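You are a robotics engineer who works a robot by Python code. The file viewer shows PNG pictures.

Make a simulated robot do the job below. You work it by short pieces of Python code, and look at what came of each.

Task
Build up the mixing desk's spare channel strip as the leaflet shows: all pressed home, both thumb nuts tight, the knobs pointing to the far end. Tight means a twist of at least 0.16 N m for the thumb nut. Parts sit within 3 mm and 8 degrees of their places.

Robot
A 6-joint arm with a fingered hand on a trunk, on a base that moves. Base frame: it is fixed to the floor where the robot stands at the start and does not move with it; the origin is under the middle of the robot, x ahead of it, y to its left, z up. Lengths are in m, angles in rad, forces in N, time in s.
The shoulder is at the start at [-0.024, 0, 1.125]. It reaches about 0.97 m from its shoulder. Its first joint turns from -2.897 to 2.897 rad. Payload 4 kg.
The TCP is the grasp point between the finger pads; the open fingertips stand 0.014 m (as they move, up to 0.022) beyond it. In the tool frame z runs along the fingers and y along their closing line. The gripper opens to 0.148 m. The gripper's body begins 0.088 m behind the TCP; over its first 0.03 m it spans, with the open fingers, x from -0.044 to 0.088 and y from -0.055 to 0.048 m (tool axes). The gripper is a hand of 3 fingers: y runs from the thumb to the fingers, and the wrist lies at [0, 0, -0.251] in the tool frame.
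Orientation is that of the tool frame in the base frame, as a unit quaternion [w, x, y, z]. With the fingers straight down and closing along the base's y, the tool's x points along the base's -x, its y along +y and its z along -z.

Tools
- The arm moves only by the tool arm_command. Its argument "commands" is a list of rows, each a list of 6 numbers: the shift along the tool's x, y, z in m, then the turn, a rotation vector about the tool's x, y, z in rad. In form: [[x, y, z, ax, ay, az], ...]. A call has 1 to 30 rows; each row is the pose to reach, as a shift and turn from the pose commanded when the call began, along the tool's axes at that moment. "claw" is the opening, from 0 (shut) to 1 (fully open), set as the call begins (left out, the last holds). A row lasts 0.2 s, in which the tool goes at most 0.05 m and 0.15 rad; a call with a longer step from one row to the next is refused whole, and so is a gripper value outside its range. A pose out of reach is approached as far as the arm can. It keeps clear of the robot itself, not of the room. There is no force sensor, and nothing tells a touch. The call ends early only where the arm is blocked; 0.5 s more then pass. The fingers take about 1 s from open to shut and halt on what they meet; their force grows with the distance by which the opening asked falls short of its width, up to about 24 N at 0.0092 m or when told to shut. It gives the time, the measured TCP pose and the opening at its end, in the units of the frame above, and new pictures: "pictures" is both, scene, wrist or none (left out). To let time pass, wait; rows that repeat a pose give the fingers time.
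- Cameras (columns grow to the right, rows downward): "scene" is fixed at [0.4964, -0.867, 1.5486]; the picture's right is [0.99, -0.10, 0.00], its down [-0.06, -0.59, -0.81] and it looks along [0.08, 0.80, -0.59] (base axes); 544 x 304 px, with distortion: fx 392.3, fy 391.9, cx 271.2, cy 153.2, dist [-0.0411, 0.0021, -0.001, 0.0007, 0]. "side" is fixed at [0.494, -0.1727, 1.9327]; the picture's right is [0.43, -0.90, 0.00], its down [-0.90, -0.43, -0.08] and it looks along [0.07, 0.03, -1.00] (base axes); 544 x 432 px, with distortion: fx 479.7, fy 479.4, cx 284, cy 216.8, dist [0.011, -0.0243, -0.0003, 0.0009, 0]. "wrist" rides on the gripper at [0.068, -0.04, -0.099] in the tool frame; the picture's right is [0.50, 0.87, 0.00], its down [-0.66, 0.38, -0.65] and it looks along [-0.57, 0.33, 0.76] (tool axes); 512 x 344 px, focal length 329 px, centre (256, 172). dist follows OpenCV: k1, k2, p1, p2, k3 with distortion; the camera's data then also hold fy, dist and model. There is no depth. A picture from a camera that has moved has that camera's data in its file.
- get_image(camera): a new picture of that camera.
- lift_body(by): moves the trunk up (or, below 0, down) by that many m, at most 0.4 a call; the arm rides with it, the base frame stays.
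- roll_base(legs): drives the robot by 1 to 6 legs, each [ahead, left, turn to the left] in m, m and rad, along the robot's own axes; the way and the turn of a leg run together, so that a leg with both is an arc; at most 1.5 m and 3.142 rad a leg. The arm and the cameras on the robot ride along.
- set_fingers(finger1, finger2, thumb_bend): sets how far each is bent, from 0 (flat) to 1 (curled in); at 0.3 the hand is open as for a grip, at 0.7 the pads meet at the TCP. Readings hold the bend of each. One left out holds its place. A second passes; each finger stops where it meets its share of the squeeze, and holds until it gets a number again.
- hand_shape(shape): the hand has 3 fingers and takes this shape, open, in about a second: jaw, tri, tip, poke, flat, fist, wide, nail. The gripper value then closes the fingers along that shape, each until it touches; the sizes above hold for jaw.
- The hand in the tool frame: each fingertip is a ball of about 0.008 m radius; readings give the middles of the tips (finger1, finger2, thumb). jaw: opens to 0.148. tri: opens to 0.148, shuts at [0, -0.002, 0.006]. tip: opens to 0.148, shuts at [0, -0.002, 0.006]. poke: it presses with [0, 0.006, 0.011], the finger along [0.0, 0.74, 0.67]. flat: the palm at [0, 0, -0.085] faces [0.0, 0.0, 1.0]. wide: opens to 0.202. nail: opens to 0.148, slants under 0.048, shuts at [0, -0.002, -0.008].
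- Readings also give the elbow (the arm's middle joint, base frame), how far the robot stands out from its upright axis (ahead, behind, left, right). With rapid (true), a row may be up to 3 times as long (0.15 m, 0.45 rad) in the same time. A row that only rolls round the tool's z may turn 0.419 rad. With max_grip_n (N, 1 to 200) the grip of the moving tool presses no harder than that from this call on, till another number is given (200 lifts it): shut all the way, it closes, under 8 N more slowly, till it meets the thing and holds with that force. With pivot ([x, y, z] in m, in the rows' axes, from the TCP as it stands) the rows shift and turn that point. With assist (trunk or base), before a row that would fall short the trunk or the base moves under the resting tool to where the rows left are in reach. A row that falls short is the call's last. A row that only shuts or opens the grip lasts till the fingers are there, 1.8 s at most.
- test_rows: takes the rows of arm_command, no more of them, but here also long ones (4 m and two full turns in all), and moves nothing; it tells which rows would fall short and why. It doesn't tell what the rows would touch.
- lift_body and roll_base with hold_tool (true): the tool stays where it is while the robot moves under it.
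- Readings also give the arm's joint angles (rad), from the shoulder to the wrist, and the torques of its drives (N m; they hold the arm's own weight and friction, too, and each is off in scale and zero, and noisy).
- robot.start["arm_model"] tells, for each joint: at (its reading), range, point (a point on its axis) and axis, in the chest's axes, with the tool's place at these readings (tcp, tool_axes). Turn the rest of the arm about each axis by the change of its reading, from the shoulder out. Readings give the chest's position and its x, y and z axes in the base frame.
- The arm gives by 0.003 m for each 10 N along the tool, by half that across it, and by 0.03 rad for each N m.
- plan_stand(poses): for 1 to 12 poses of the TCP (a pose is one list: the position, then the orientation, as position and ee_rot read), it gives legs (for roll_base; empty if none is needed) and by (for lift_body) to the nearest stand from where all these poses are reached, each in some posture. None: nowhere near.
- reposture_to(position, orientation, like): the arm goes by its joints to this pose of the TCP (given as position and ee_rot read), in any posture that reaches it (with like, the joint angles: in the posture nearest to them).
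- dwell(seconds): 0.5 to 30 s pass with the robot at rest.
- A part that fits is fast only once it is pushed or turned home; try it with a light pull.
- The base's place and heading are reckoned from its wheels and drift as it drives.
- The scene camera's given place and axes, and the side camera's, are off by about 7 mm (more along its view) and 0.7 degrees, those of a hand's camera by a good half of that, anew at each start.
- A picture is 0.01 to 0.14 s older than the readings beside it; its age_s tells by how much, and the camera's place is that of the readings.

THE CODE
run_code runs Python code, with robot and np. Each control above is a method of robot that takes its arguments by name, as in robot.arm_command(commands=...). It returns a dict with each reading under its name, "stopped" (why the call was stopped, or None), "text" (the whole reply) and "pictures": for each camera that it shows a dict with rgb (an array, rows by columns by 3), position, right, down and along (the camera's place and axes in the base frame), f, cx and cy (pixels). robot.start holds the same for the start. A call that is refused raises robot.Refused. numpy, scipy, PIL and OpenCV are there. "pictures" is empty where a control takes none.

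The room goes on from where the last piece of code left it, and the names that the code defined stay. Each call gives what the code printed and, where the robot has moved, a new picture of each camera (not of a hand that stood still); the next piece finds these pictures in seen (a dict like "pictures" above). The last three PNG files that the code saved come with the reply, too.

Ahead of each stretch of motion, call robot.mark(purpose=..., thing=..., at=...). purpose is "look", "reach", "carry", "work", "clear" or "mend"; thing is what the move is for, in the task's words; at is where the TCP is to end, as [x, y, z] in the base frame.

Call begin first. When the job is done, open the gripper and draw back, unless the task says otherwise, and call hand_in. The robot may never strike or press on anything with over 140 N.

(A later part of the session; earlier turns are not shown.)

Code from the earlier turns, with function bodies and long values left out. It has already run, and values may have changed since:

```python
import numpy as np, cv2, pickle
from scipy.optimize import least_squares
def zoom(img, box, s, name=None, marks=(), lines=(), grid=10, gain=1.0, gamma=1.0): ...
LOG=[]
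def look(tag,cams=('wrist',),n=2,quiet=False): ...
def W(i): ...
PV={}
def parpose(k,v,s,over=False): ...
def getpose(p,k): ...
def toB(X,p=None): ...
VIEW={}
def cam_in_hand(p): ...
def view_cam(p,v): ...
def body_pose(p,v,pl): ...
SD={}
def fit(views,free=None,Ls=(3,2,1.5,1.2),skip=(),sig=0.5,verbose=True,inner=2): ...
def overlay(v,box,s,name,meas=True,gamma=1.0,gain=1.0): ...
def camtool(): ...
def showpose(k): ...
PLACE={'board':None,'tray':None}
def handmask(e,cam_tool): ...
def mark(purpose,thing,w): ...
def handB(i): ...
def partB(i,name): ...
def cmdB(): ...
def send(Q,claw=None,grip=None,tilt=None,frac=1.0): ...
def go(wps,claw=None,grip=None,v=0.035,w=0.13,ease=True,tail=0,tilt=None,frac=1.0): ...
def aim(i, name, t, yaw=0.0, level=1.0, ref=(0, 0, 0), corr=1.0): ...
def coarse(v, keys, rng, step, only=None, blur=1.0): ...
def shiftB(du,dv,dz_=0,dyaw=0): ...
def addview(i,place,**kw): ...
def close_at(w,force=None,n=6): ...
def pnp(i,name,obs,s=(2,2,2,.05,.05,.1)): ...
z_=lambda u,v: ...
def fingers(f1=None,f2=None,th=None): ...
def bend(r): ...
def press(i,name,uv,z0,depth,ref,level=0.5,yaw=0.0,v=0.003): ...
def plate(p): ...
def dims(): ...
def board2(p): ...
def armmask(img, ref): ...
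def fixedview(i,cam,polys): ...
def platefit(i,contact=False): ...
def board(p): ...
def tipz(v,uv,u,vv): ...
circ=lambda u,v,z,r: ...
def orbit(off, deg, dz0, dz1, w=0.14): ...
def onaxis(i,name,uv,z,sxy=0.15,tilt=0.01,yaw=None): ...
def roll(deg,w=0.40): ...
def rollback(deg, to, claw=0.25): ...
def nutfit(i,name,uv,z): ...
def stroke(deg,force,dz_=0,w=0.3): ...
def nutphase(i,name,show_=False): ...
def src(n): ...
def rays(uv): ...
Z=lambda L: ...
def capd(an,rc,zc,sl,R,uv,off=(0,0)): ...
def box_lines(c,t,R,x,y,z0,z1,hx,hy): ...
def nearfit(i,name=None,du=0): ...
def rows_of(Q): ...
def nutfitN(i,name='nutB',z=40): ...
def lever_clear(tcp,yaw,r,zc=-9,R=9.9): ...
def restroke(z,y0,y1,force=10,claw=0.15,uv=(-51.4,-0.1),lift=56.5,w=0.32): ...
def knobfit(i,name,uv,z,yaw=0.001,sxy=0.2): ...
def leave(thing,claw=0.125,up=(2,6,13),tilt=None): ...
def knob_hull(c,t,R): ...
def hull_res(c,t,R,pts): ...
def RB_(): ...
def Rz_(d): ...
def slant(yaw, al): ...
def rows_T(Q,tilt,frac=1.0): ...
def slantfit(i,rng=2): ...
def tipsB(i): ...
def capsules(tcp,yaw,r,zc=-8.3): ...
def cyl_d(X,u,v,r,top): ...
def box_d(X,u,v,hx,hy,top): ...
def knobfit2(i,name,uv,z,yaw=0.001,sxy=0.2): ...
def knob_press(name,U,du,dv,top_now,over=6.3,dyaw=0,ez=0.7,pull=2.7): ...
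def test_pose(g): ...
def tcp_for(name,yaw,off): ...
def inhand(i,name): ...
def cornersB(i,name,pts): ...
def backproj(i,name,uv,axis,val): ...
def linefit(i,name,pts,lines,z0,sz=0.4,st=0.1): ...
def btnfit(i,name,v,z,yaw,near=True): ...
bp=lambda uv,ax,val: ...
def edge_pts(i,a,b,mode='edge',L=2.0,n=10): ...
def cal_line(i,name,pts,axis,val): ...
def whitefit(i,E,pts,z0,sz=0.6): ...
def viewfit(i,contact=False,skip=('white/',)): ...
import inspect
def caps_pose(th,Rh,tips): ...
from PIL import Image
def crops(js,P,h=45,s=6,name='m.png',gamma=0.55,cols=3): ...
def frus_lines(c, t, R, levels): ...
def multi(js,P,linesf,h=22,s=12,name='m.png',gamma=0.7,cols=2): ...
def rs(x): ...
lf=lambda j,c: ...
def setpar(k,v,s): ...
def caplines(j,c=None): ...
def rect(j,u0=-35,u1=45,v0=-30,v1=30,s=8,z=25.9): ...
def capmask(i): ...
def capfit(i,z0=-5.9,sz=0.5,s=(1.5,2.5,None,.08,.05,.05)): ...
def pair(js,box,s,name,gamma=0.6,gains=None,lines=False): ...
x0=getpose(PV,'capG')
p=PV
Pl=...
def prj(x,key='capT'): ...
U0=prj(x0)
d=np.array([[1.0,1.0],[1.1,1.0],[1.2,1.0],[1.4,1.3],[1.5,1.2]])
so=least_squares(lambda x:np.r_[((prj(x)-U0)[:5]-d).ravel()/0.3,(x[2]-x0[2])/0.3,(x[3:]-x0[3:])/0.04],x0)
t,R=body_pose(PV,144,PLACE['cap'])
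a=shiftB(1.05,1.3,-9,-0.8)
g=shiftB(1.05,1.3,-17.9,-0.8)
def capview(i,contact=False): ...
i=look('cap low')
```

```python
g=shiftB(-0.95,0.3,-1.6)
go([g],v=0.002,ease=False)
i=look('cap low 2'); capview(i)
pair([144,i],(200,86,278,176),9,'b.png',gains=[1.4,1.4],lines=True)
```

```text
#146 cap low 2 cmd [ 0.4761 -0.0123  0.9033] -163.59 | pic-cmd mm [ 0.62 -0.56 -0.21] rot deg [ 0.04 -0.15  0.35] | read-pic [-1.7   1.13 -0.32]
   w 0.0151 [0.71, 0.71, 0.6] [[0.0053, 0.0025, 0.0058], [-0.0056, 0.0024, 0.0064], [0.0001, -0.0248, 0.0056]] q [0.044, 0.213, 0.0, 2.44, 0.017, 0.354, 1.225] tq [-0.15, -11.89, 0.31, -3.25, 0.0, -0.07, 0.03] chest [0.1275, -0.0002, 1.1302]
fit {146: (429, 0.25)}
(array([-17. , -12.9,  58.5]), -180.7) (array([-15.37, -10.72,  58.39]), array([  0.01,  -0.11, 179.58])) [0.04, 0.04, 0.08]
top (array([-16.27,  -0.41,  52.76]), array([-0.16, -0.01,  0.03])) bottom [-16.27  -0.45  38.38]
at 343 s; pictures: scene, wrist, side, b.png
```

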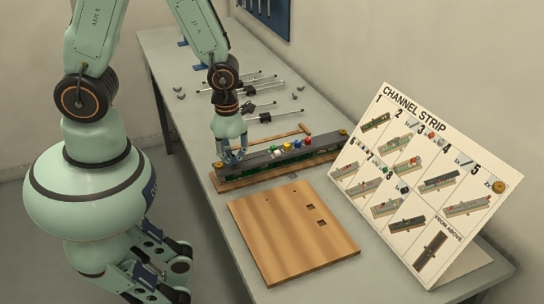

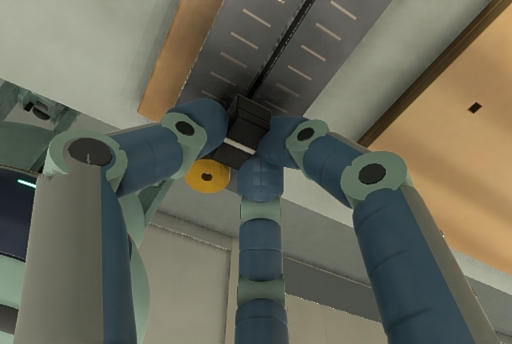

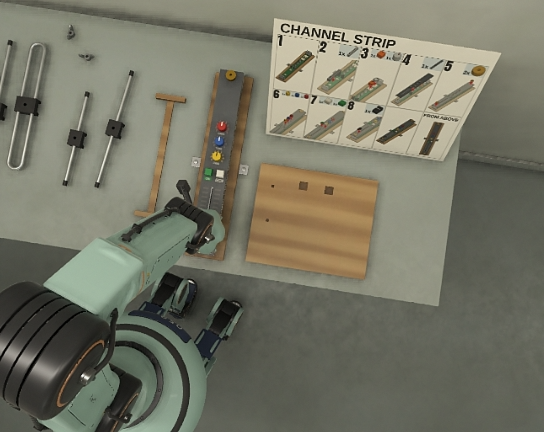

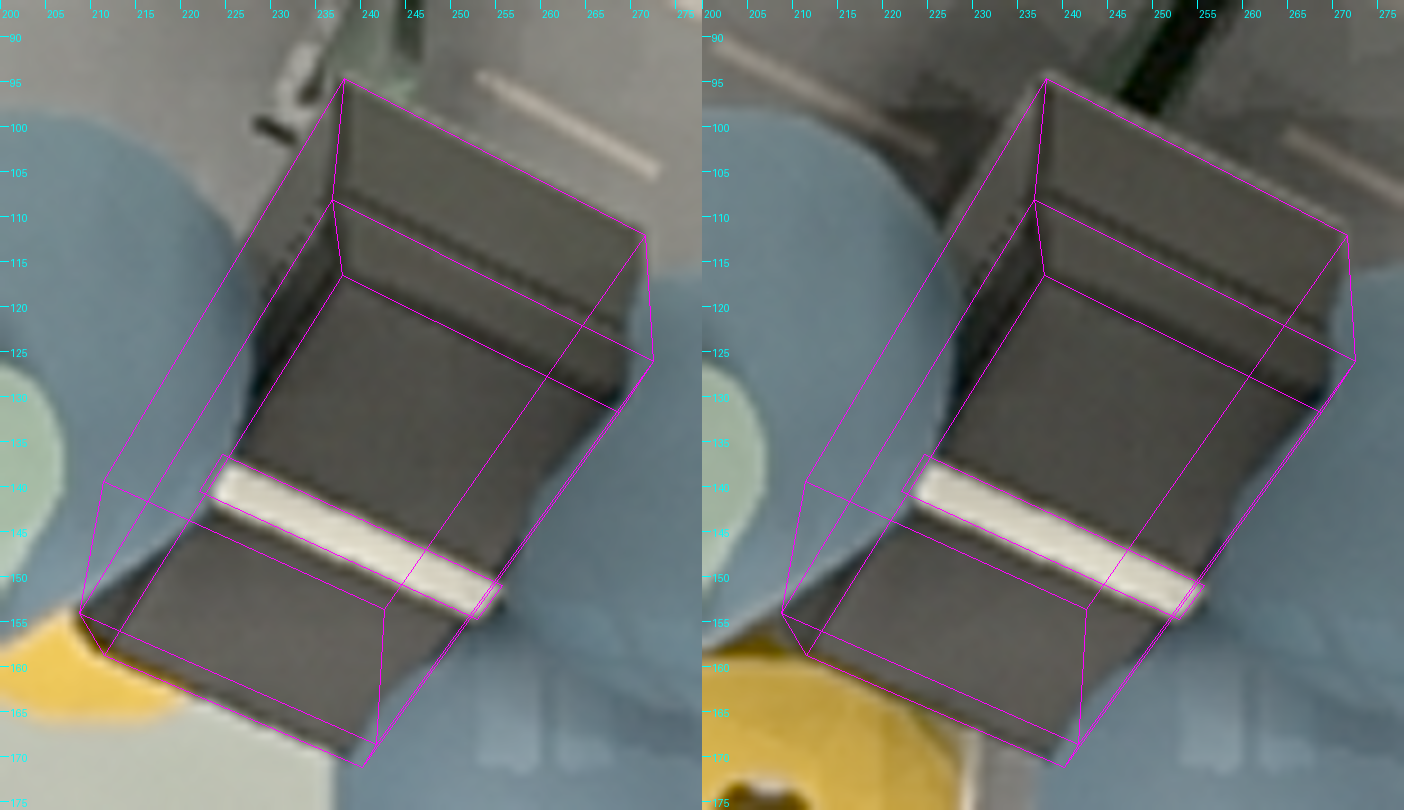

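```python
g=shiftB(-0.2,0,-6.0)
mark('carry','fader cap',g)
go([shiftB(-0.2,0,-1.0),g],v=0.002,ease=False)
i=look('cap in'); capview(i,True)
pair([144,i],(200,86,278,176),9,'b.png',gains=[1.4,1.4],lines=True)
```

```text
#147 cap in cmd [ 0.4759 -0.0123  0.8973] -163.59 | pic-cmd mm [-1.14  0.31  2.55] rot deg [ 0.11 -0.13  0.24] | read-pic [ 1.46  0.81 -1.37]
   w 0.0153 [0.71, 0.71, 0.6] [[0.0053, 0.0025, 0.0058], [-0.0056, 0.0024, 0.0064], [0.0001, -0.0248, 0.0056]] q [0.044, 0.225, 0.0, 2.44, 0.021, 0.34, 1.222] tq [-0.1, -9.75, 0.33, -2.44, 0.06, 0.0, -0.06] chest [0.1272, -0.0002, 1.1303]
fit {147: (444, 0.3)}
(array([-17.2, -12.9,  52.5]), -180.7) (array([-15.28, -10.51,  54.44]), array([  0.03,  -0.19, 179.61])) [0.04, 0.03, 0.08]
top (array([-16.19,  -0.19,  48.81]), array([-0.14, -0.09,  0.07])) bottom [-16.17  -0.23  34.44]
at 344 s; pictures: scene, wrist, side, b.png
```

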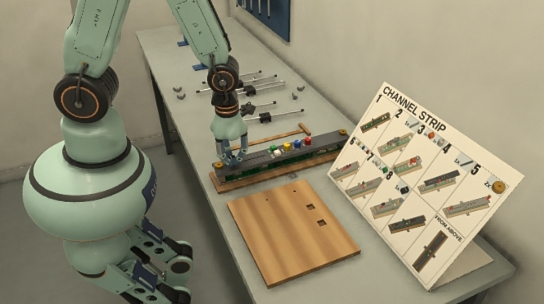

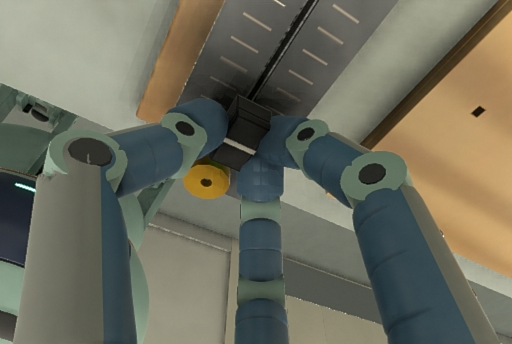

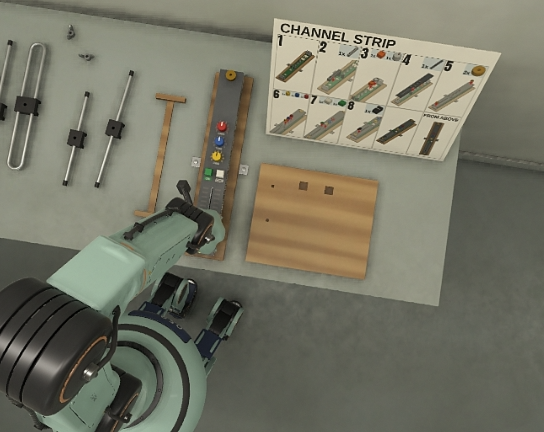

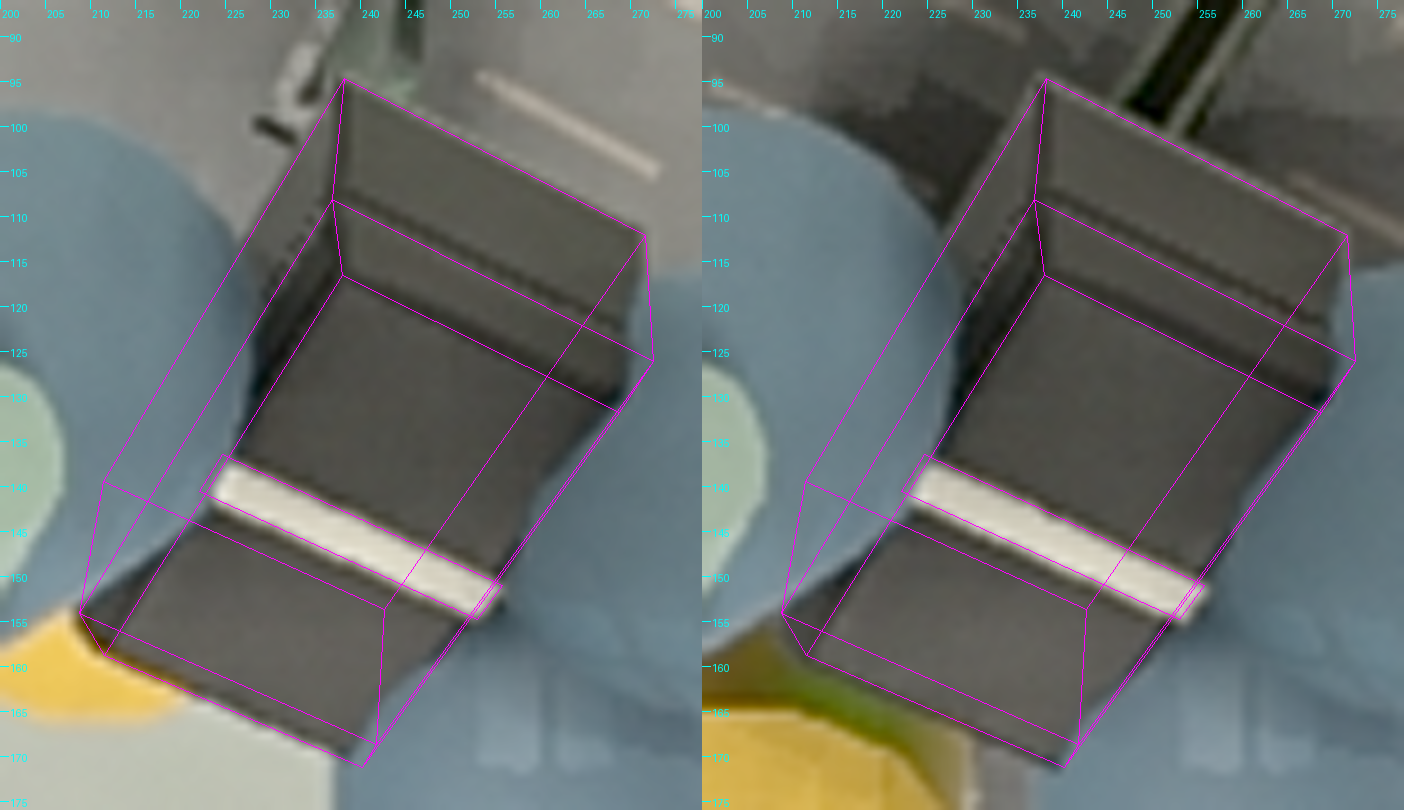

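```python
for j in (123,124,125,126,133,134,135,136,137,138):
    try:
        nm='green' if j<128 else 'white'
        t,R=body_pose(PV,j,VIEW[j]['place'][nm]); print(j,LOG[j]['tag'],toB(LOG[j]['cmd'][0]).round(1),handB(j)[0],'bottom',(t-12*R[:,2]).round(2),LOG[j]['read']['joint torques'] if 'joint torques' in LOG[j]['read'] else '')
    except Exception as e: print(j,e)
print(LOG[147]['read'].keys())
overlay(147,(120,0,400,200),4,'a.png',gamma=0.6)
sc=LOG[147]['pics'].keys(); print(sc)
im=robot.get_image(camera='scene')['pictures']['scene']['rgb']; zoom(im,(205,125,275,185),14,'b.png',gamma=0.8)
print([ (j,LOG[j]['tag']) for j in range(0,16)])
```

```text
123 green low [114.5   6.2  55.8] [116.09   8.22  56.3 ] bottom [117.35  13.21  36.49] [0.07, -15.94, 0.14, -4.29, -0.09, -0.17, 0.04]
124 green in [114.    6.   49.5] [115.37   8.01  49.46] bottom [116.63  13.    29.65] [-0.19, -16.19, 0.31, -4.19, 0.01, 0.03, 0.04]
125 green pressed [114.2   6.   42.5] [115.89   7.86  46.86] bottom [116.93  13.02  28.08] [-0.3, -11.15, -0.12, -2.13, 0.19, -0.41, 0.0]
126 green pulled [114.2   6.   49.7] [115.61   7.75  47.99] bottom [116.95  13.    28.13] [0.74, -17.05, 0.26, -4.5, -0.21, 0.2, 0.0]
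133 white low 2 [103.  -12.6  55.1] [104.55 -12.51  54.34] bottom [116.86 -12.56  35.77] [-0.11, -16.37, 0.06, -4.32, 0.02, -0.14, 0.04]
134 white in [103.  -12.8  49.3] [104.71 -12.25  52.6 ] bottom [117.36 -13.01  36.01] [1.38, -11.77, 0.33, -2.42, -0.22, -0.14, 0.06]
135 white low 3 [103.1 -14.   55.1] [104.62 -14.25  54.26] bottom [116.98 -14.6   35.52] [-0.76, -16.27, 0.12, -4.61, -0.04, 0.0, 0.05]
136 white low 4 [102.8 -14.   55.1] [104.48 -14.49  54.54] bottom [117.04 -13.51  35.95] [-0.32, -16.75, 0.33, -4.78, -0.01, 0.01, 0.01]
137 white_in2 [102.7 -13.7  49.6] [104.49 -14.21  49.14] bottom [117.07 -13.23  30.56] [0.16, -16.08, -0.02, -3.87, 0.09, 0.1, 0.04]
138 white_press [102.7 -13.7  42.6] [104.76 -14.04  45.49] bottom [116.98 -12.98  27.4 ] [0.47, -12.36, 0.28, -2.04, 0.0, 0.06, 0.03]
dict_keys(['stopped', 'clock', 'position', 'ee_rot', 'width', 'shape', 'bend', 'fingertips', 'joint angles', 'joint torques', 'elbow', "joints allow a turn about the tool's z of", 'trunk travel left (down, up)', 'robot x, y, heading', 'stands out', 'chest position', 'chest axes'])
dict_keys(['wrist'])
[(0, 'start'), (1, 'rolled'), (2, 'way to fader'), (3, 'hover fader'), (4, 'at fader'), (5, 'fader gripped'), (6, 'fader hover'), (7, 'fader low'), (8, 'fader pressed'), (9, 'fader pressed more'), (10, 'fader pulled'), (11, 'at can'), (12, 'can gripped'), (13, 'can hover'), (14, 'can low'), (15, 'can pressed')]
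at 344 s; pictures: a.png, b.png
```

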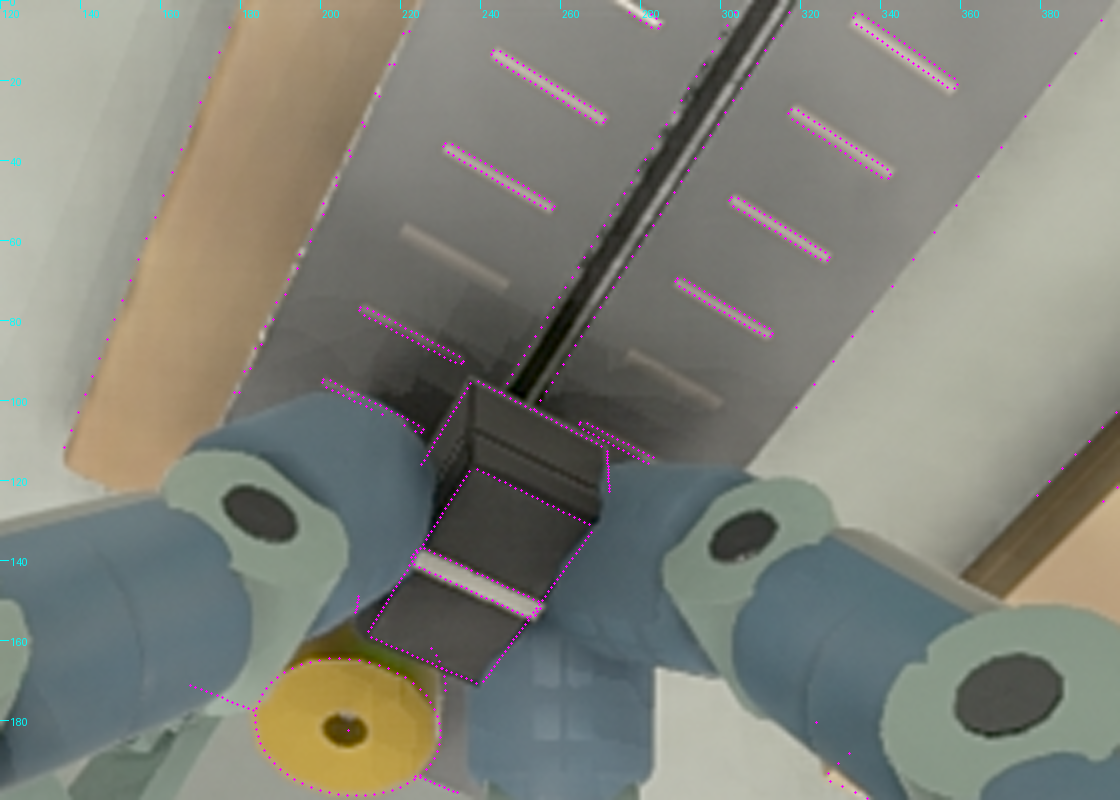

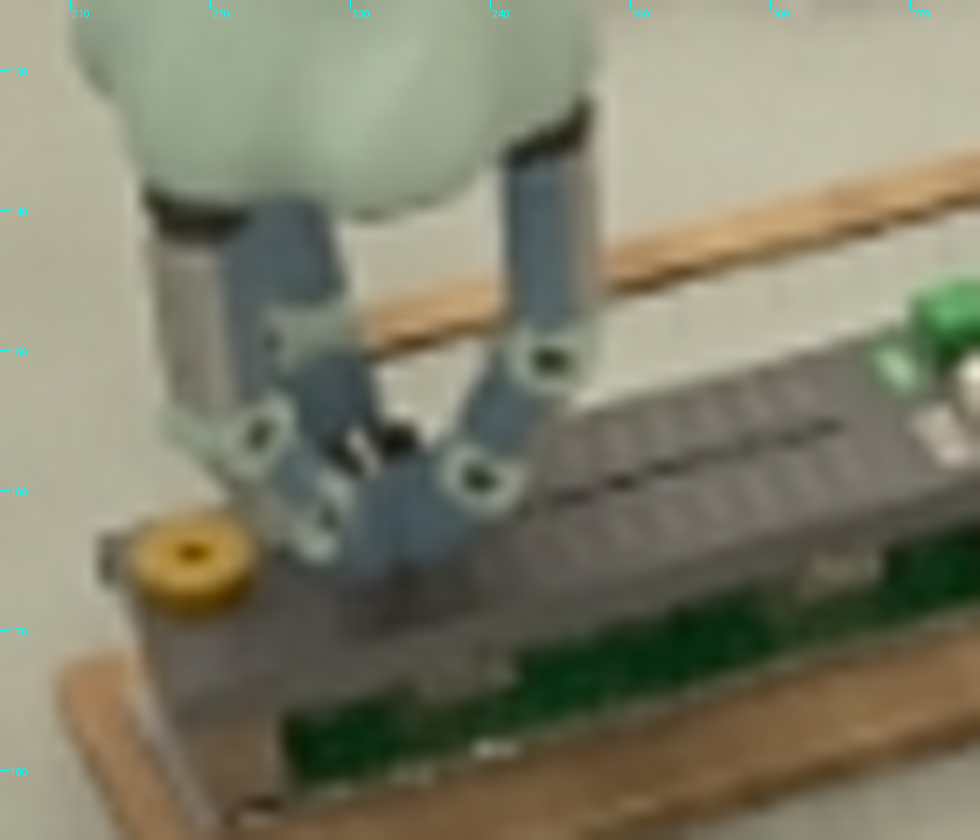

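```python
def shift_patch(i,j,box,up=1):
    A=np.asarray(W(i),np.float32).mean(2); B=np.asarray(W(j),np.float32).mean(2)
    x0,y0,x1,y1=box; X,Y=np.meshgrid(np.arange(x0,x1,dtype=np.float32),np.arange(y0,y1,dtype=np.float32))
    from scipy.ndimage import map_coordinates,gaussian_filter
    A=gaussian_filter(A,0.6); B=gaussian_filter(B,0.6); a=A[y0:y1,x0:x1]
    f=lambda p:(p[2]*map_coordinates(B,[Y+p[1],X+p[0]],order=3)+p[3]-a).ravel()
    so=least_squares(f,[0,0,1,0],diff_step=None,x_scale=[1,1,.1,10],jac='3-point'); return so.x[:2].round(2),round(float(np.sqrt(np.mean(so.fun**2))),1)
for nm,box in dict(line_mid=(230,138,250,154),line_right=(246,146,258,158),line_left=(221,134,232,146),topcorner=(233,104,246,121),groove=(242,107,266,130),thumb=(172,118,198,138),f1=(294,124,318,144),f2=(250,165,270,190)).items():
    print(nm,shift_patch(145,146,box),shift_patch(146,147,box))
pair([146,147],(222,86,278,138),13,'a.png',gains=[1.7,1.7])
pair([146,147],(202,126,262,176),12,'b.png',gains=[1.6,1.6])
c=view_cam(PV,147); t,R=body_pose(PV,147,PLACE['cap'])
for d in np.eye(3): print(d,(c.proj(t+d)-c.proj(t)).round(2))
```

```text
line_mid (array([-0.05, -0.01]), 0.9) (array([2.38, 1.22]), 3.1)
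line_right (array([-0.04, -0.01]), 1.0) (array([0.33, 0.33]), 3.6)
line_left (array([-0.02,  0.  ]), 0.6) (array([-0.16,  0.12]), 3.4)
topcorner (array([-0.01, -0.06]), 0.5) (array([ 0.26, -0.19]), 1.1)
groove (array([-0.05, -0.03]), 0.5) (array([ 0.31, -0.1 ]), 1.3)
thumb (array([0.01, 0.  ]), 0.4) (array([0.05, 0.12]), 1.4)
f1 (array([-0.  , -0.01]), 0.6) (array([ 0.09, -0.11]), 1.3)
f2 (array([0.05, 0.06]), 0.5) (array([0.06, 0.01]), 0.5)
[1. 0. 0.] [ 1.18 -1.75]
[0. 1. 0.] [-2.2  -1.02]
[0. 0. 1.] [-0.1   1.48]
at 344 s; pictures: a.png, b.png
```

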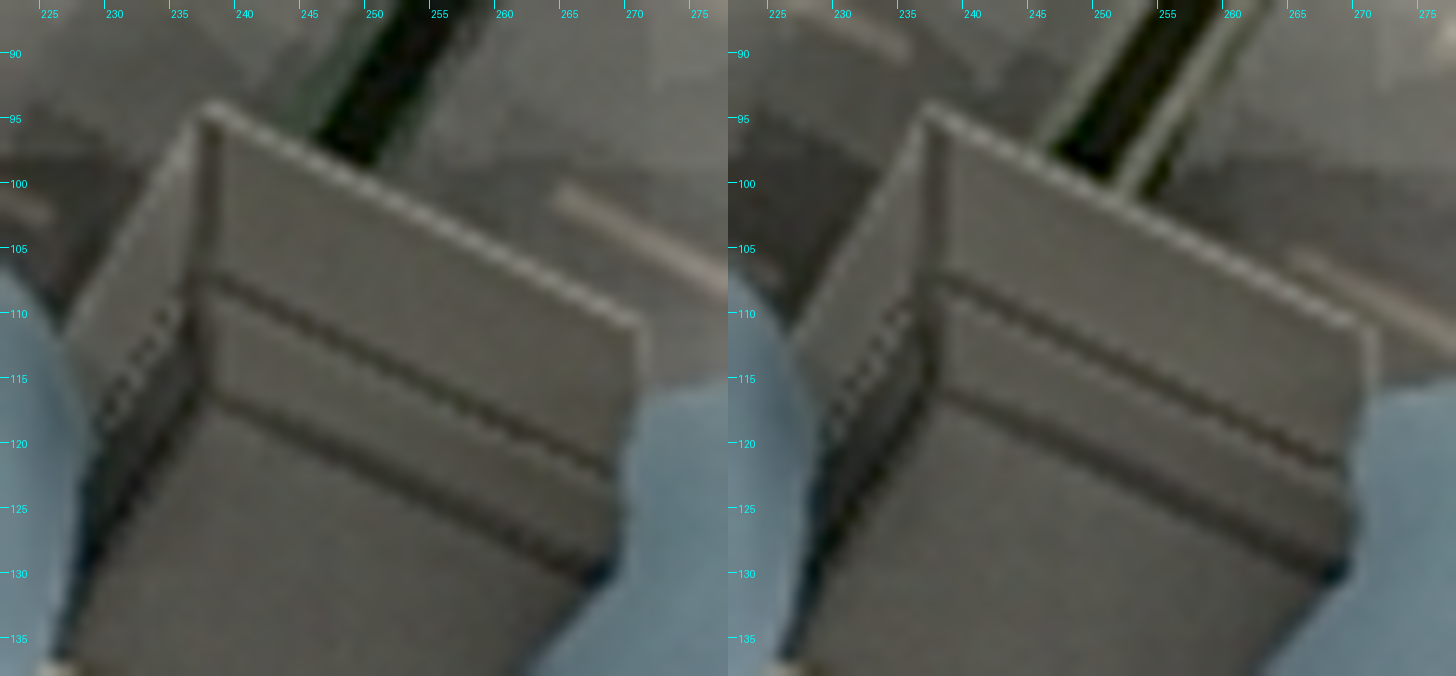

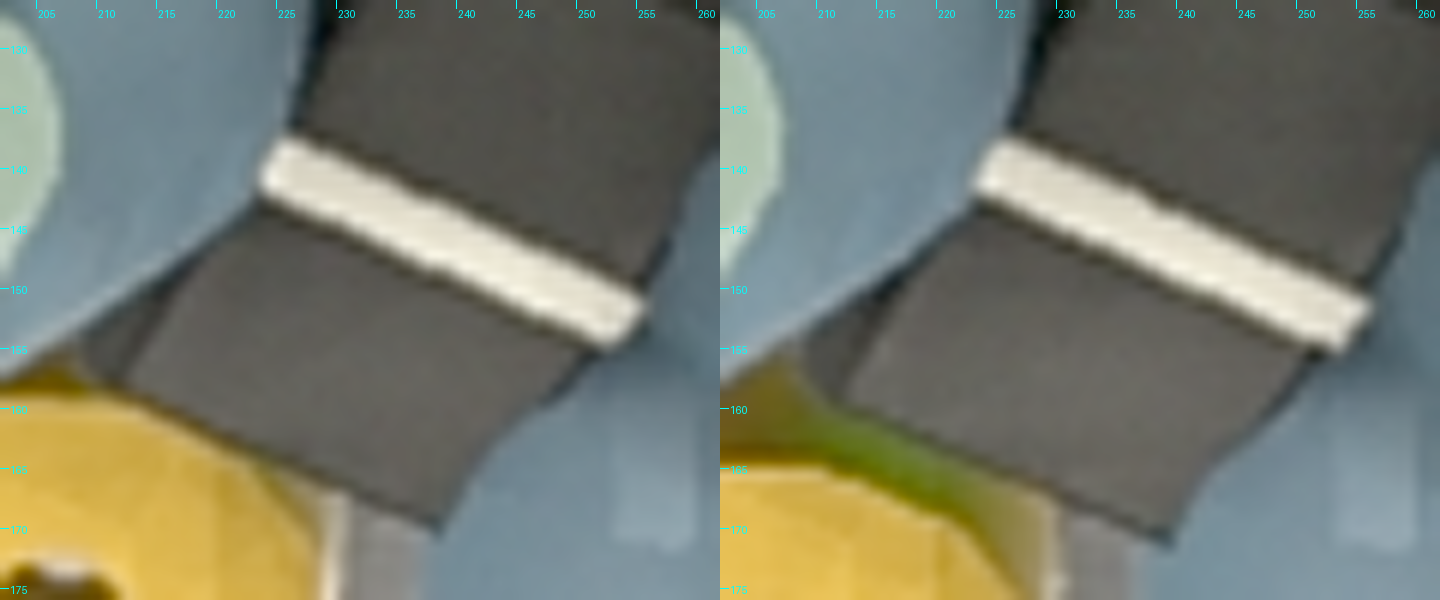

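```python
from scipy.ndimage import map_coordinates,gaussian_filter
def prof(i,a,b,L=3.0):
    img=np.asarray(W(i),np.float32).mean(2); a=np.array(a,float); b=np.array(b,float); T=(b-a)/np.linalg.norm(b-a); N=np.array([T[1],-T[0]])
    ts=np.arange(-L-2,L+2.01,0.05); P=(a+(b-a)*np.linspace(0,1,25)[:,None])[:,None]+ts[None,:,None]*N
    return ts,map_coordinates(img,[P[...,1]-0.5,P[...,0]-0.5],order=3).mean(0),N
def lshift(i,j,a,b,L=2.0):
    ts,A,N=prof(i,a,b,L); _,B,_=prof(j,a,b,L); m=np.abs(ts)<=L; best=[]
    dA=np.gradient(A); dB=np.gradient(B)
    ss=np.arange(-1.8,1.81,0.05)
    cs=[np.corrcoef(dA[m],np.interp(ts[m]+s,ts,dB))[0,1] for s in ss]; k=int(np.argmax(cs)); return ss[k],cs[k],N
p=PV; H_=p['cph']; X_=p['cpx']; Y_=p['cpy']; tx=p['ctx']; ty=p['cty']
SEG=[((X_,6,-H_),(X_,0.5,-H_)),((X_,-3,-H_),(X_,-7,-H_)),((X_,6,-4.5),(X_,1,-4.5)),((X_,-1,-4.5),(X_,-6,-4.5)),((tx,5,0),(tx,0.5,0)),((tx,-0.5,0),(tx,-5,0)),
((1.14,5,0),(1.14,0.5,0)),((1.14,-0.5,0),(1.14,-5,0)),((-1.14,5,0),(-1.14,0.5,0)),((-1.14,-0.5,0),(-1.14,-5,0)),((-tx,-1.5,0),(-tx,-5,0)),((-tx,5,0),(-tx,1,0)),
((X_-2,Y_,-H_),(X_-9,Y_,-H_)),((X_,Y_,-H_+2),(X_,Y_,-6)),((-6.5,ty,0),(-11,ty,0)),((0.6,-7.1,0),(-0.6,-7.1,0)),((11,ty,0),(6,ty,0)),((X_,-Y_,-H_+0.8),(X_,-Y_,-H_+3))]
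def capdelta(i,j,key='capH2',verbose=True):
    x0=getpose(PV,key); c=view_cam(PV,i)
    def pr(x,P):
        parpose('capT',x,[1]*6,True); t,R=body_pose(PV,i,('capT','hand')); return c.proj(t+np.array(P,float)@R.T)
    M=[]
    for a,b in SEG:
        A,B=pr(x0,[a,b]); s,q,N=lshift(i,j,A,B); M.append((s,q,N))
    mid=np.array([(np.array(a)+b)/2 for a,b in SEG]); U0=pr(x0,mid); Ns=np.array([m[2] for m in M]); s=np.array([m[0] for m in M]); q=np.array([m[1] for m in M]); w=np.where(q>0.85,1,0.3)/0.12
    f=lambda x:np.r_[(((pr(x,mid)-U0)*Ns).sum(1)-s)*w,(x[2]-x0[2])/0.5,(x[3:]-x0[3:])/0.1]
    so=least_squares(f,x0,loss='soft_l1'); 
    if verbose: print('shifts',s.round(2),'\nq',q.round(2),'\nres',(so.fun[:len(s)]/w).round(2))
    parpose('cap_%d'%j,so.x,(1,1,.4,.02,.02,.02),True); VIEW[j]['place']['cap']=('cap_%d'%j,'hand'); showpose('cap_%d'%j)
    t,R=body_pose(PV,j,VIEW[j]['place']['cap']); print('top',partB(j,'cap'),'bottom',(t-PV['cph']*R[:,2]).round(2))
showpose('capH2'); capdelta(146,147)
```

```text
capH2 [  0.99 -10.31  -5.64] [  0.17  -0.1  180.46] sd [0 0 0] [0. 0. 0.]
shifts [-0.45 -0.5   0.15  0.2   0.45  0.4  -0.05 -0.15 -0.15 -0.2  -0.8  -0.7   0.2  -0.05  0.35  0.3   0.15 -0.15] 
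q [1.   1.   1.   1.   1.   1.   1.   1.   1.   1.   1.   0.93 1.   1.   0.99 1.   1.   0.98] 
res [-0.04 -0.02  0.02 -0.07 -0.01  0.   -0.01  0.06 -0.02  0.    0.07 -0.01 -0.05  0.06 -0.01  0.07 -0.05  0.  ]
cap_147 [  0.73 -10.34  -5.15] [  0.29  -1.82 180.38] sd [0 0 0] [0. 0. 0.]
top (array([-15.93,  -0.16,  49.3 ]), array([-0.25,  1.63, -0.01])) bottom [-16.34  -0.23  34.93]
at 344 s; pictures: none, as the robot has not moved
```

```python
mark('work','fader cap',shiftB(-0.25,-0.15,-3))
pts_=[(-0.5,0,0),(-0.9,0,-0.3),(-0.6,-0.6,-0.7),(0,-0.8,-1.1),(0.4,-0.2,-1.5),(0,0.4,-2.0),(-0.25,-0.15,-2.5),(-0.25,-0.15,-3.0)]
r=send(np.array([shiftB(*q) for q in pts_]))
i=look('cap wiggled'); capview(i,True); capdelta(146,i)
pair([146,i],(200,86,278,176),9,'b.png',gains=[1.4,1.4],lines=True)
```

```text
#148 cap wiggled cmd [ 0.4757 -0.0125  0.8943] -163.59 | pic-cmd mm [-1.55  0.4   1.02] rot deg [ 0.09 -0.17  0.26] | read-pic [ 1.76 -0.35  0.06]
   w 0.0152 [0.71, 0.71, 0.6] [[0.0053, 0.0025, 0.0058], [-0.0056, 0.0024, 0.0064], [0.0001, -0.0248, 0.0056]] q [0.044, 0.241, 0.0, 2.44, 0.019, 0.328, 1.223] tq [0.23, -12.61, 0.22, -4.4, 0.19, -0.52, 0.02] chest [0.1272, -0.0002, 1.1302]
fit {148: (439, 0.29)}
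(array([-17.45, -13.05,  49.5 ]), -180.7) (array([-15.45, -10.99,  50.14]), array([  0.01,  -0.01, 179.64])) [0.03, 0.03, 0.07]
top (array([-16.38,  -0.68,  44.51]), array([-0.16,  0.09,  0.1 ])) bottom [-16.4   -0.72  30.14]
shifts [-0.75 -0.8   0.2   0.25  0.55  0.55  0.05 -0.05 -0.15 -0.15 -1.   -0.8   0.15 -0.15  0.55  0.25  0.15 -0.1 ] 
q [0.99 1.   1.   1.   0.99 0.99 1.   1.   1.   1.   0.94 0.94 1.   0.99 0.99 1.   1.   0.99] 
res [-0.    0.05 -0.   -0.07  0.04  0.02 -0.07  0.02 -0.01 -0.02  0.16 -0.04  0.04  0.08 -0.04  0.15 -0.06 -0.24]
cap_148 [  0.81 -10.27  -5.3 ] [  0.32  -2.47 180.48] sd [0 0 0] [0. 0. 0.]
top (array([-16.2 ,  -0.72,  44.85]), array([-0.29,  2.46,  0.12])) bottom [-16.82  -0.79  30.49]
at 346 s; pictures: scene, wrist, side, b.png
```

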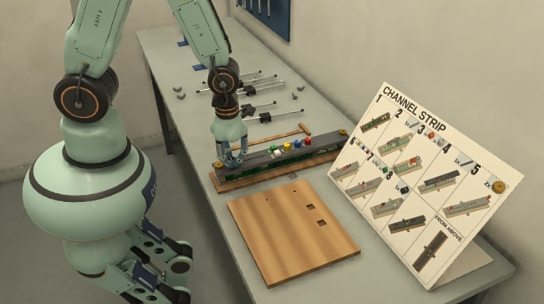

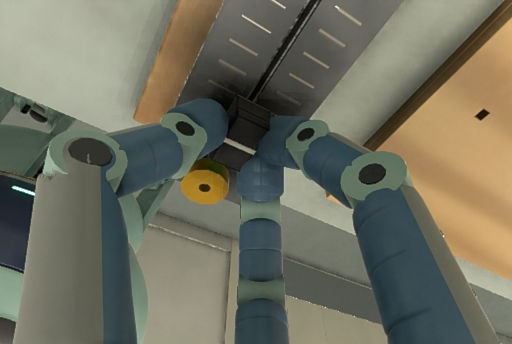

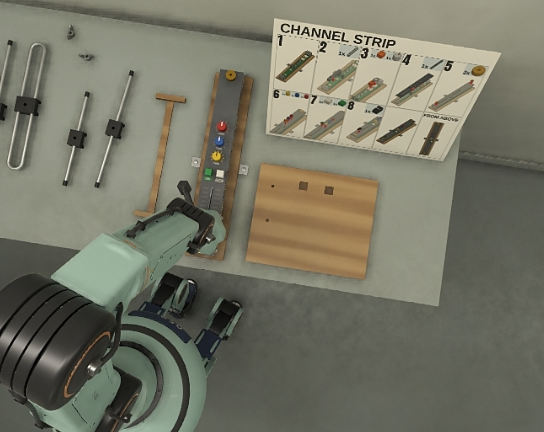

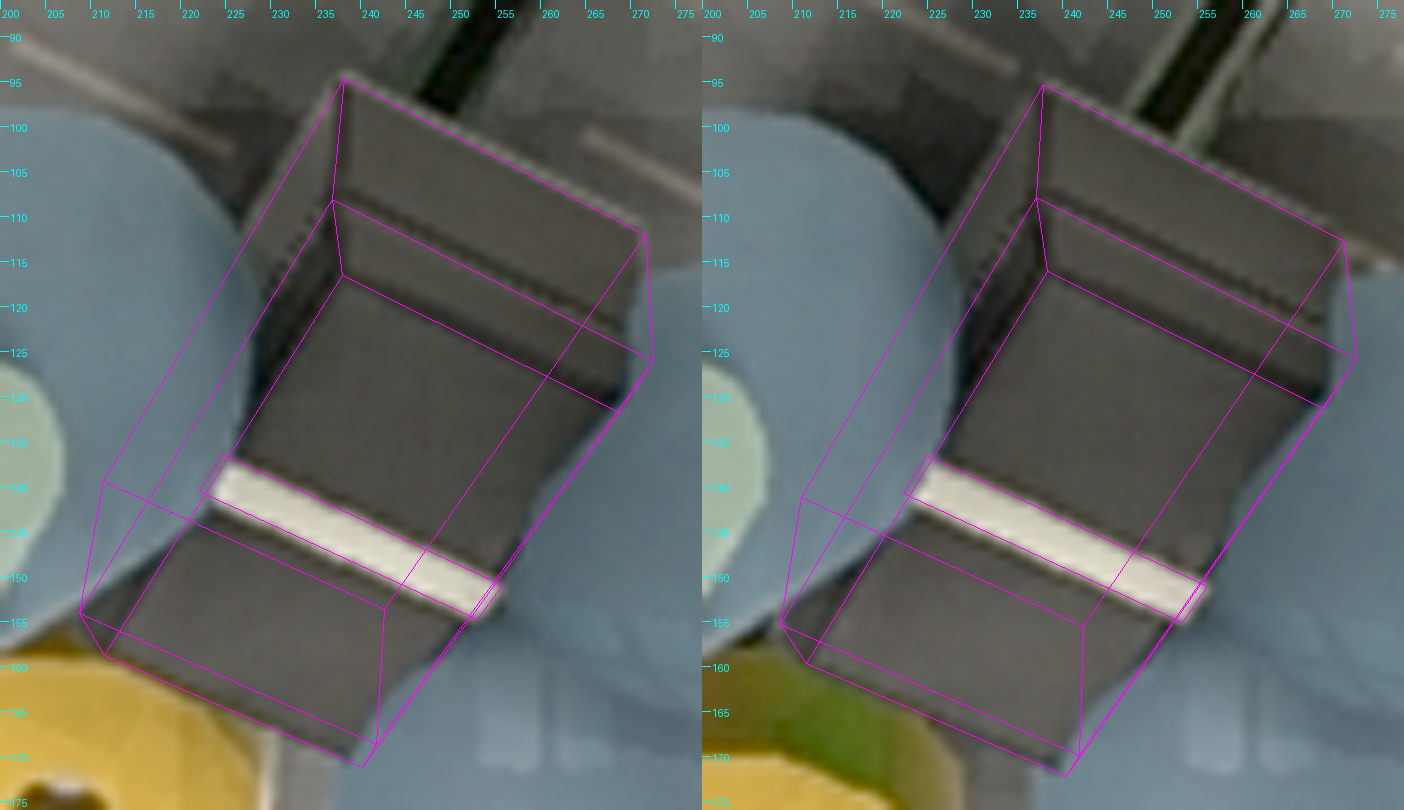

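```python
g=shiftB(-0.55,0.05,-6.2)
mark('work','fader cap',g)
go([shiftB(-0.45,0.05,-1.0),g],v=0.002,ease=False)
i=look('cap pressed'); capview(i,True); capdelta(146,i)
pair([146,i],(200,86,278,176),9,'b.png',gains=[1.4,1.4],lines=True)
```

```text
#149 cap pressed cmd [ 0.4752 -0.0127  0.8881] -163.59 | pic-cmd mm [0.12 0.38 2.65] rot deg [ 0.13 -0.31  0.25] | read-pic [ 0.12 -0.02  1.53]
   w 0.0153 [0.71, 0.71, 0.6] [[0.0053, 0.0025, 0.0058], [-0.0056, 0.0024, 0.0064], [0.0001, -0.0248, 0.0056]] q [0.045, 0.251, 0.0, 2.442, 0.026, 0.312, 1.213] tq [0.04, -10.23, 0.17, -2.87, 0.24, -0.43, 0.02] chest [0.127, -0.0002, 1.1303]
fit {149: (441, 0.28)}
(array([-18. , -13. ,  43.3]), -180.7) (array([-15.87, -11.14,  45.88]), array([ -0.01,  -0.14, 179.74])) [0.03, 0.03, 0.07]
top (array([-16.8 ,  -0.83,  40.24]), array([-0.18, -0.04,  0.2 ])) bottom [-16.79  -0.87  25.87]
shifts [-1.25 -1.25 -1.1  -1.05 -0.9  -0.85 -1.25 -1.25 -1.35 -1.3   1.15  1.25  0.75  0.1   0.95  1.    0.95 -0.05] 
q [0.98 1.   1.   1.   1.   0.98 1.   1.   1.   1.   0.42 0.13 1.   0.99 0.99 0.99 1.   0.98] 
res [-0.04 -0.    0.02  0.01 -0.09 -0.12  0.04  0.07  0.09  0.07 -2.6  -2.74 -0.04  0.08  0.01  0.04 -0.05 -0.02]
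cap_149 [  1.13 -10.1   -4.96] [  0.05  -0.88 180.44] sd [0 0 0] [0. 0. 0.]
top (array([-16.94,  -1.03,  40.92]), array([-0.05,  0.74,  0.18])) bottom [-17.12  -1.04  26.55]
at 347 s; pictures: scene, wrist, side, b.png
```

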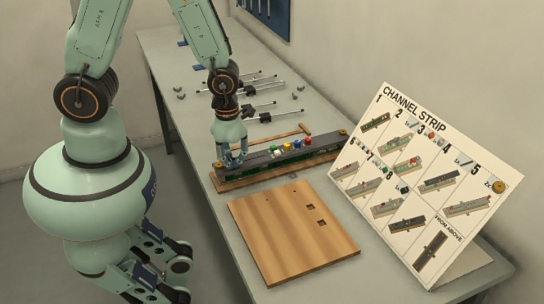

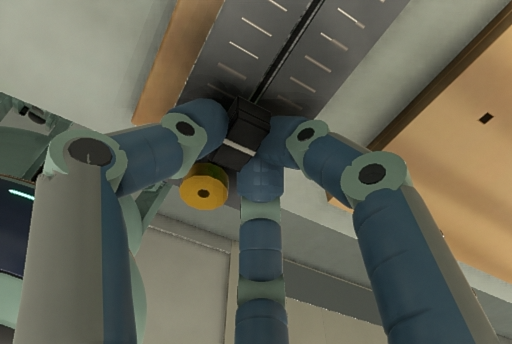

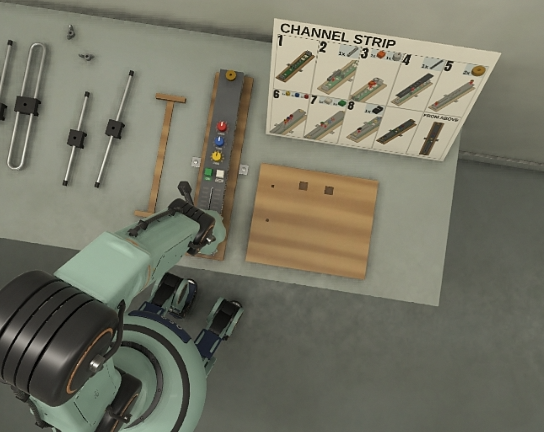

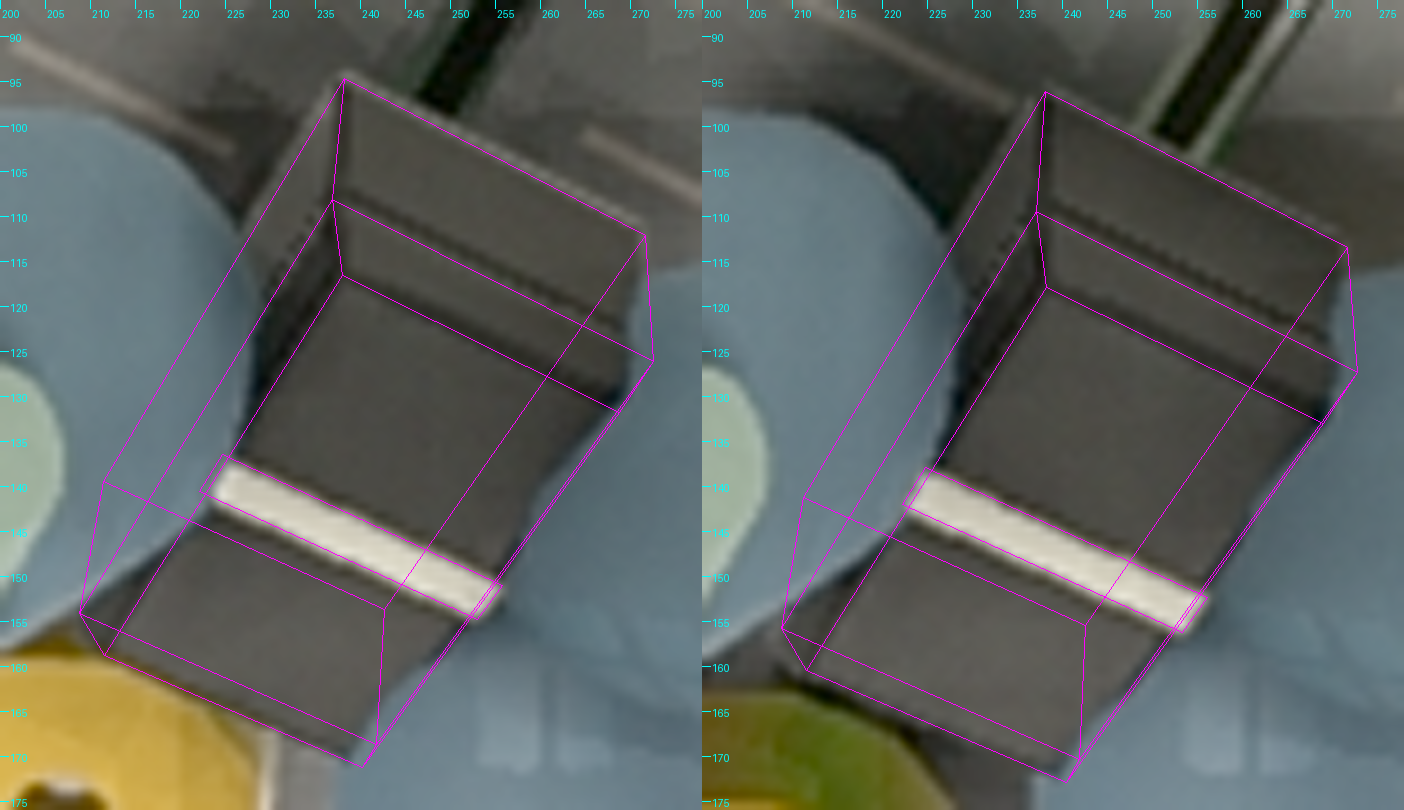

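```python
g=shiftB(-0.3,-0.1,-1.8)
mark('work','fader cap',g)
go([g],v=0.001,ease=False)
i=look('cap pressed 2'); capview(i,True)
SEG0=SEG; SEG=[s for n,s in enumerate(SEG0) if n not in (10,11)]
VIEW[149]['place']['cap']=('cap_149','hand'); capdelta(149,i,key='cap_149')
pair([149,i],(200,86,278,176),9,'b.png',gains=[1.4,1.4],lines=True)
```

```text
#150 cap pressed 2 cmd [ 0.4749 -0.0128  0.8863] -163.59 | pic-cmd mm [-0.44  0.6   3.69] rot deg [ 0.16 -0.24  0.37] | read-pic [ 1.14  0.44 -0.02]
   w 0.0154 [0.71, 0.71, 0.6] [[0.0053, 0.0025, 0.0058], [-0.0056, 0.0024, 0.0064], [0.0001, -0.0248, 0.0056]] q [0.045, 0.255, 0.0, 2.443, 0.028, 0.307, 1.211] tq [0.19, -9.71, 0.18, -2.18, 0.16, -0.38, -0.02] chest [0.1259, 0.0001, 1.1279]
fit {150: (448, 0.28)}
(array([-18.3, -13.1,  41.5]), -180.7) (array([-16.14, -11.16,  44.54]), array([  0.03,  -0.14, 179.75])) [0.03, 0.03, 0.06]
top (array([-17.07,  -0.84,  38.91]), array([-0.14, -0.04,  0.2 ])) bottom [-17.06  -0.88  24.53]
shifts [-0.3  -0.5  -0.6  -0.7  -0.65 -0.7  -0.6  -0.65 -0.55 -0.65  0.55  0.1  -0.1   0.35  0.1   0.3 ] 
q [1.   1.   1.   0.99 1.   1.   1.   1.   1.   1.   1.   0.99 1.   0.99 0.99 0.91] 
res [-0.04  0.03  0.05  0.03 -0.01 -0.06  0.02 -0.03 -0.01 -0.01 -0.02  0.09  0.08 -0.08 -0.03 -0.02]
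cap_150 [  1.2  -10.15  -4.62] [  0.89  -0.47 180.45] sd [0 0 0] [0. 0. 0.]
top (array([-17.28,  -1.  ,  39.92]), array([-0.86,  0.33,  0.19])) bottom [-17.36  -1.21  25.55]
at 347 s; pictures: scene, wrist, side, b.png
```

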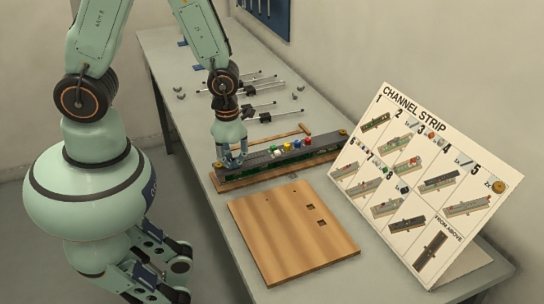

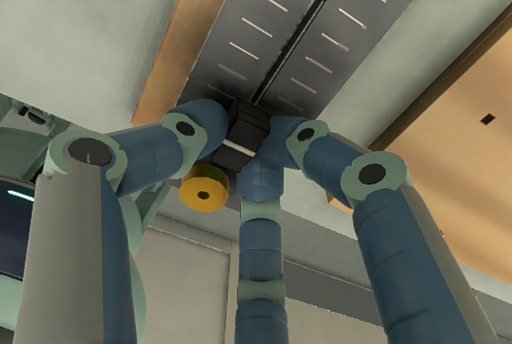

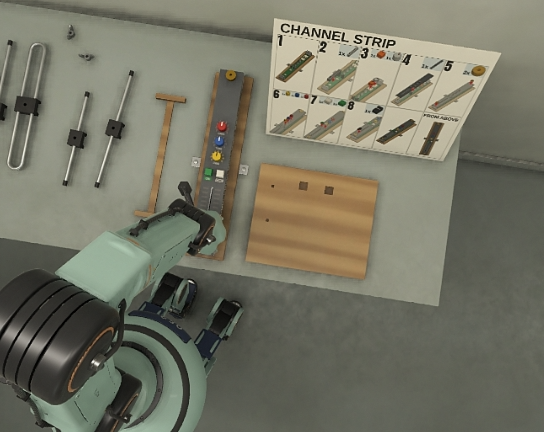

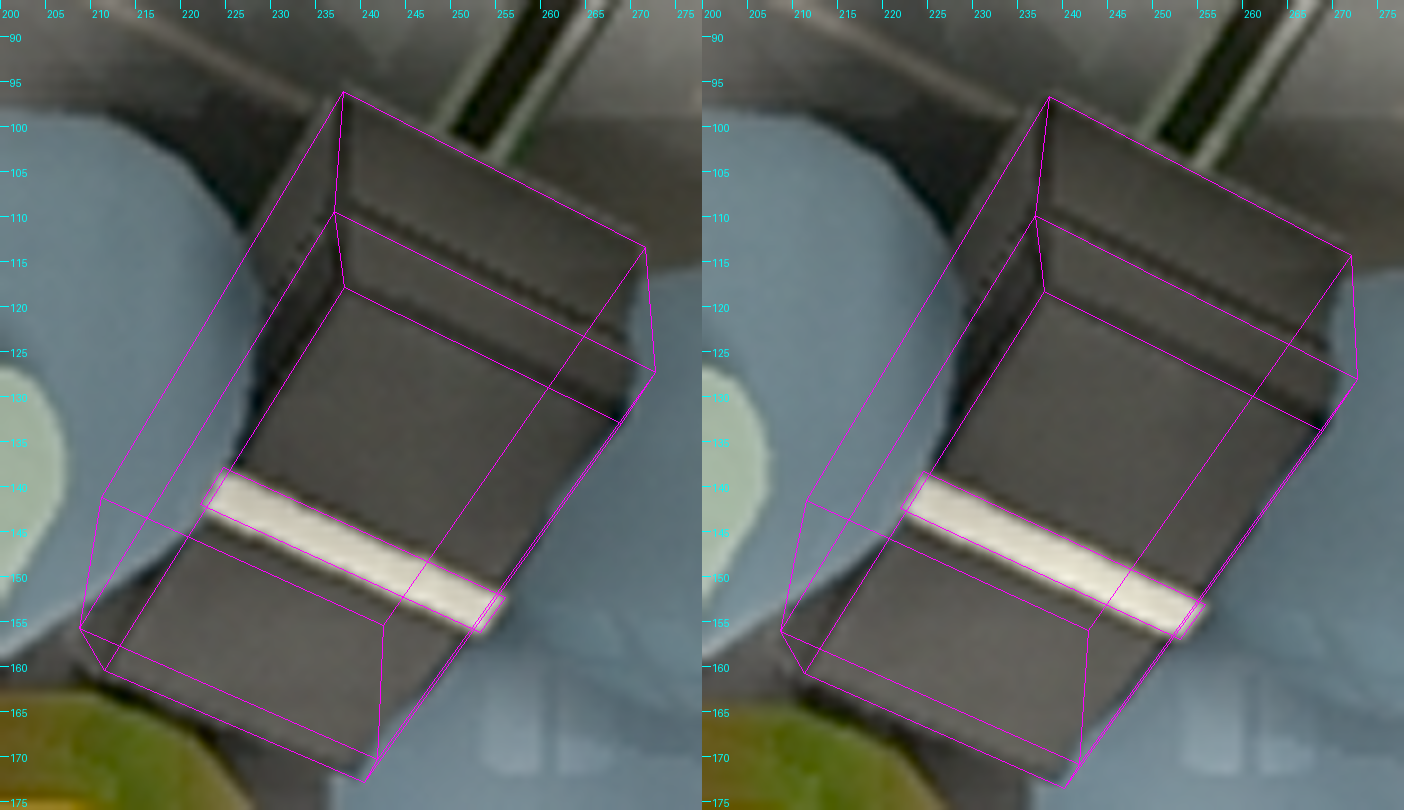

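```python
g=shiftB(0.2,0,47.6-41.5)
mark('work','fader cap',g)
go([g],v=0.003,ease=False)
i=look('cap pulled'); capview(i,True)
capdelta(146,i)
pair([150,i],(200,86,278,176),9,'b.png',gains=[1.4,1.4],lines=True)
```

```text
#151 cap pulled cmd [ 0.4751 -0.0128  0.8924] -163.59 | pic-cmd mm [-0.03  0.08 -0.36] rot deg [ 0.04 -0.2   0.22] | read-pic [ 1.55 -0.09  0.53]
   w 0.0153 [0.71, 0.71, 0.6] [[0.0053, 0.0025, 0.0058], [-0.0056, 0.0024, 0.0064], [0.0001, -0.0248, 0.0056]] q [0.045, 0.248, 0.0, 2.443, 0.019, 0.316, 1.222] tq [0.0, -12.49, 0.35, -2.99, -0.01, 0.05, 0.04] chest [0.1264, 0.0001, 1.1279]
fit {151: (445, 0.28)}
(array([-18.1, -13.1,  47.6]), -180.7) (array([-15.95, -11.37,  46.69]), array([ -0.04,  -0.06, 179.65])) [0.03, 0.03, 0.07]
top (array([-16.88,  -1.06,  41.05]), array([-0.21,  0.04,  0.11])) bottom [-16.89  -1.11  26.67]
shifts [-0.45 -0.65 -0.3  -0.4  -0.2  -0.25 -0.4  -0.45 -0.45 -0.5   0.7   0.2   0.4   0.45  0.5   0.6 ] 
q [0.99 0.99 1.   1.   0.99 0.99 1.   1.   1.   1.   1.   0.97 0.98 0.99 1.   0.91] 
res [-0.03  0.07  0.01  0.01 -0.02 -0.06  0.02 -0.01  0.04  0.   -0.01  0.21  0.01  0.11 -0.11 -0.31]
cap_151 [  1.   -10.21  -5.33] [  0.75  -0.65 180.39] sd [0 0 0] [0. 0. 0.]
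top (array([-16.89,  -1.16,  41.35]), array([-0.79,  0.6 ,  0.04])) bottom [-17.04  -1.36  26.98]
at 348 s; pictures: scene, wrist, side, b.png
```

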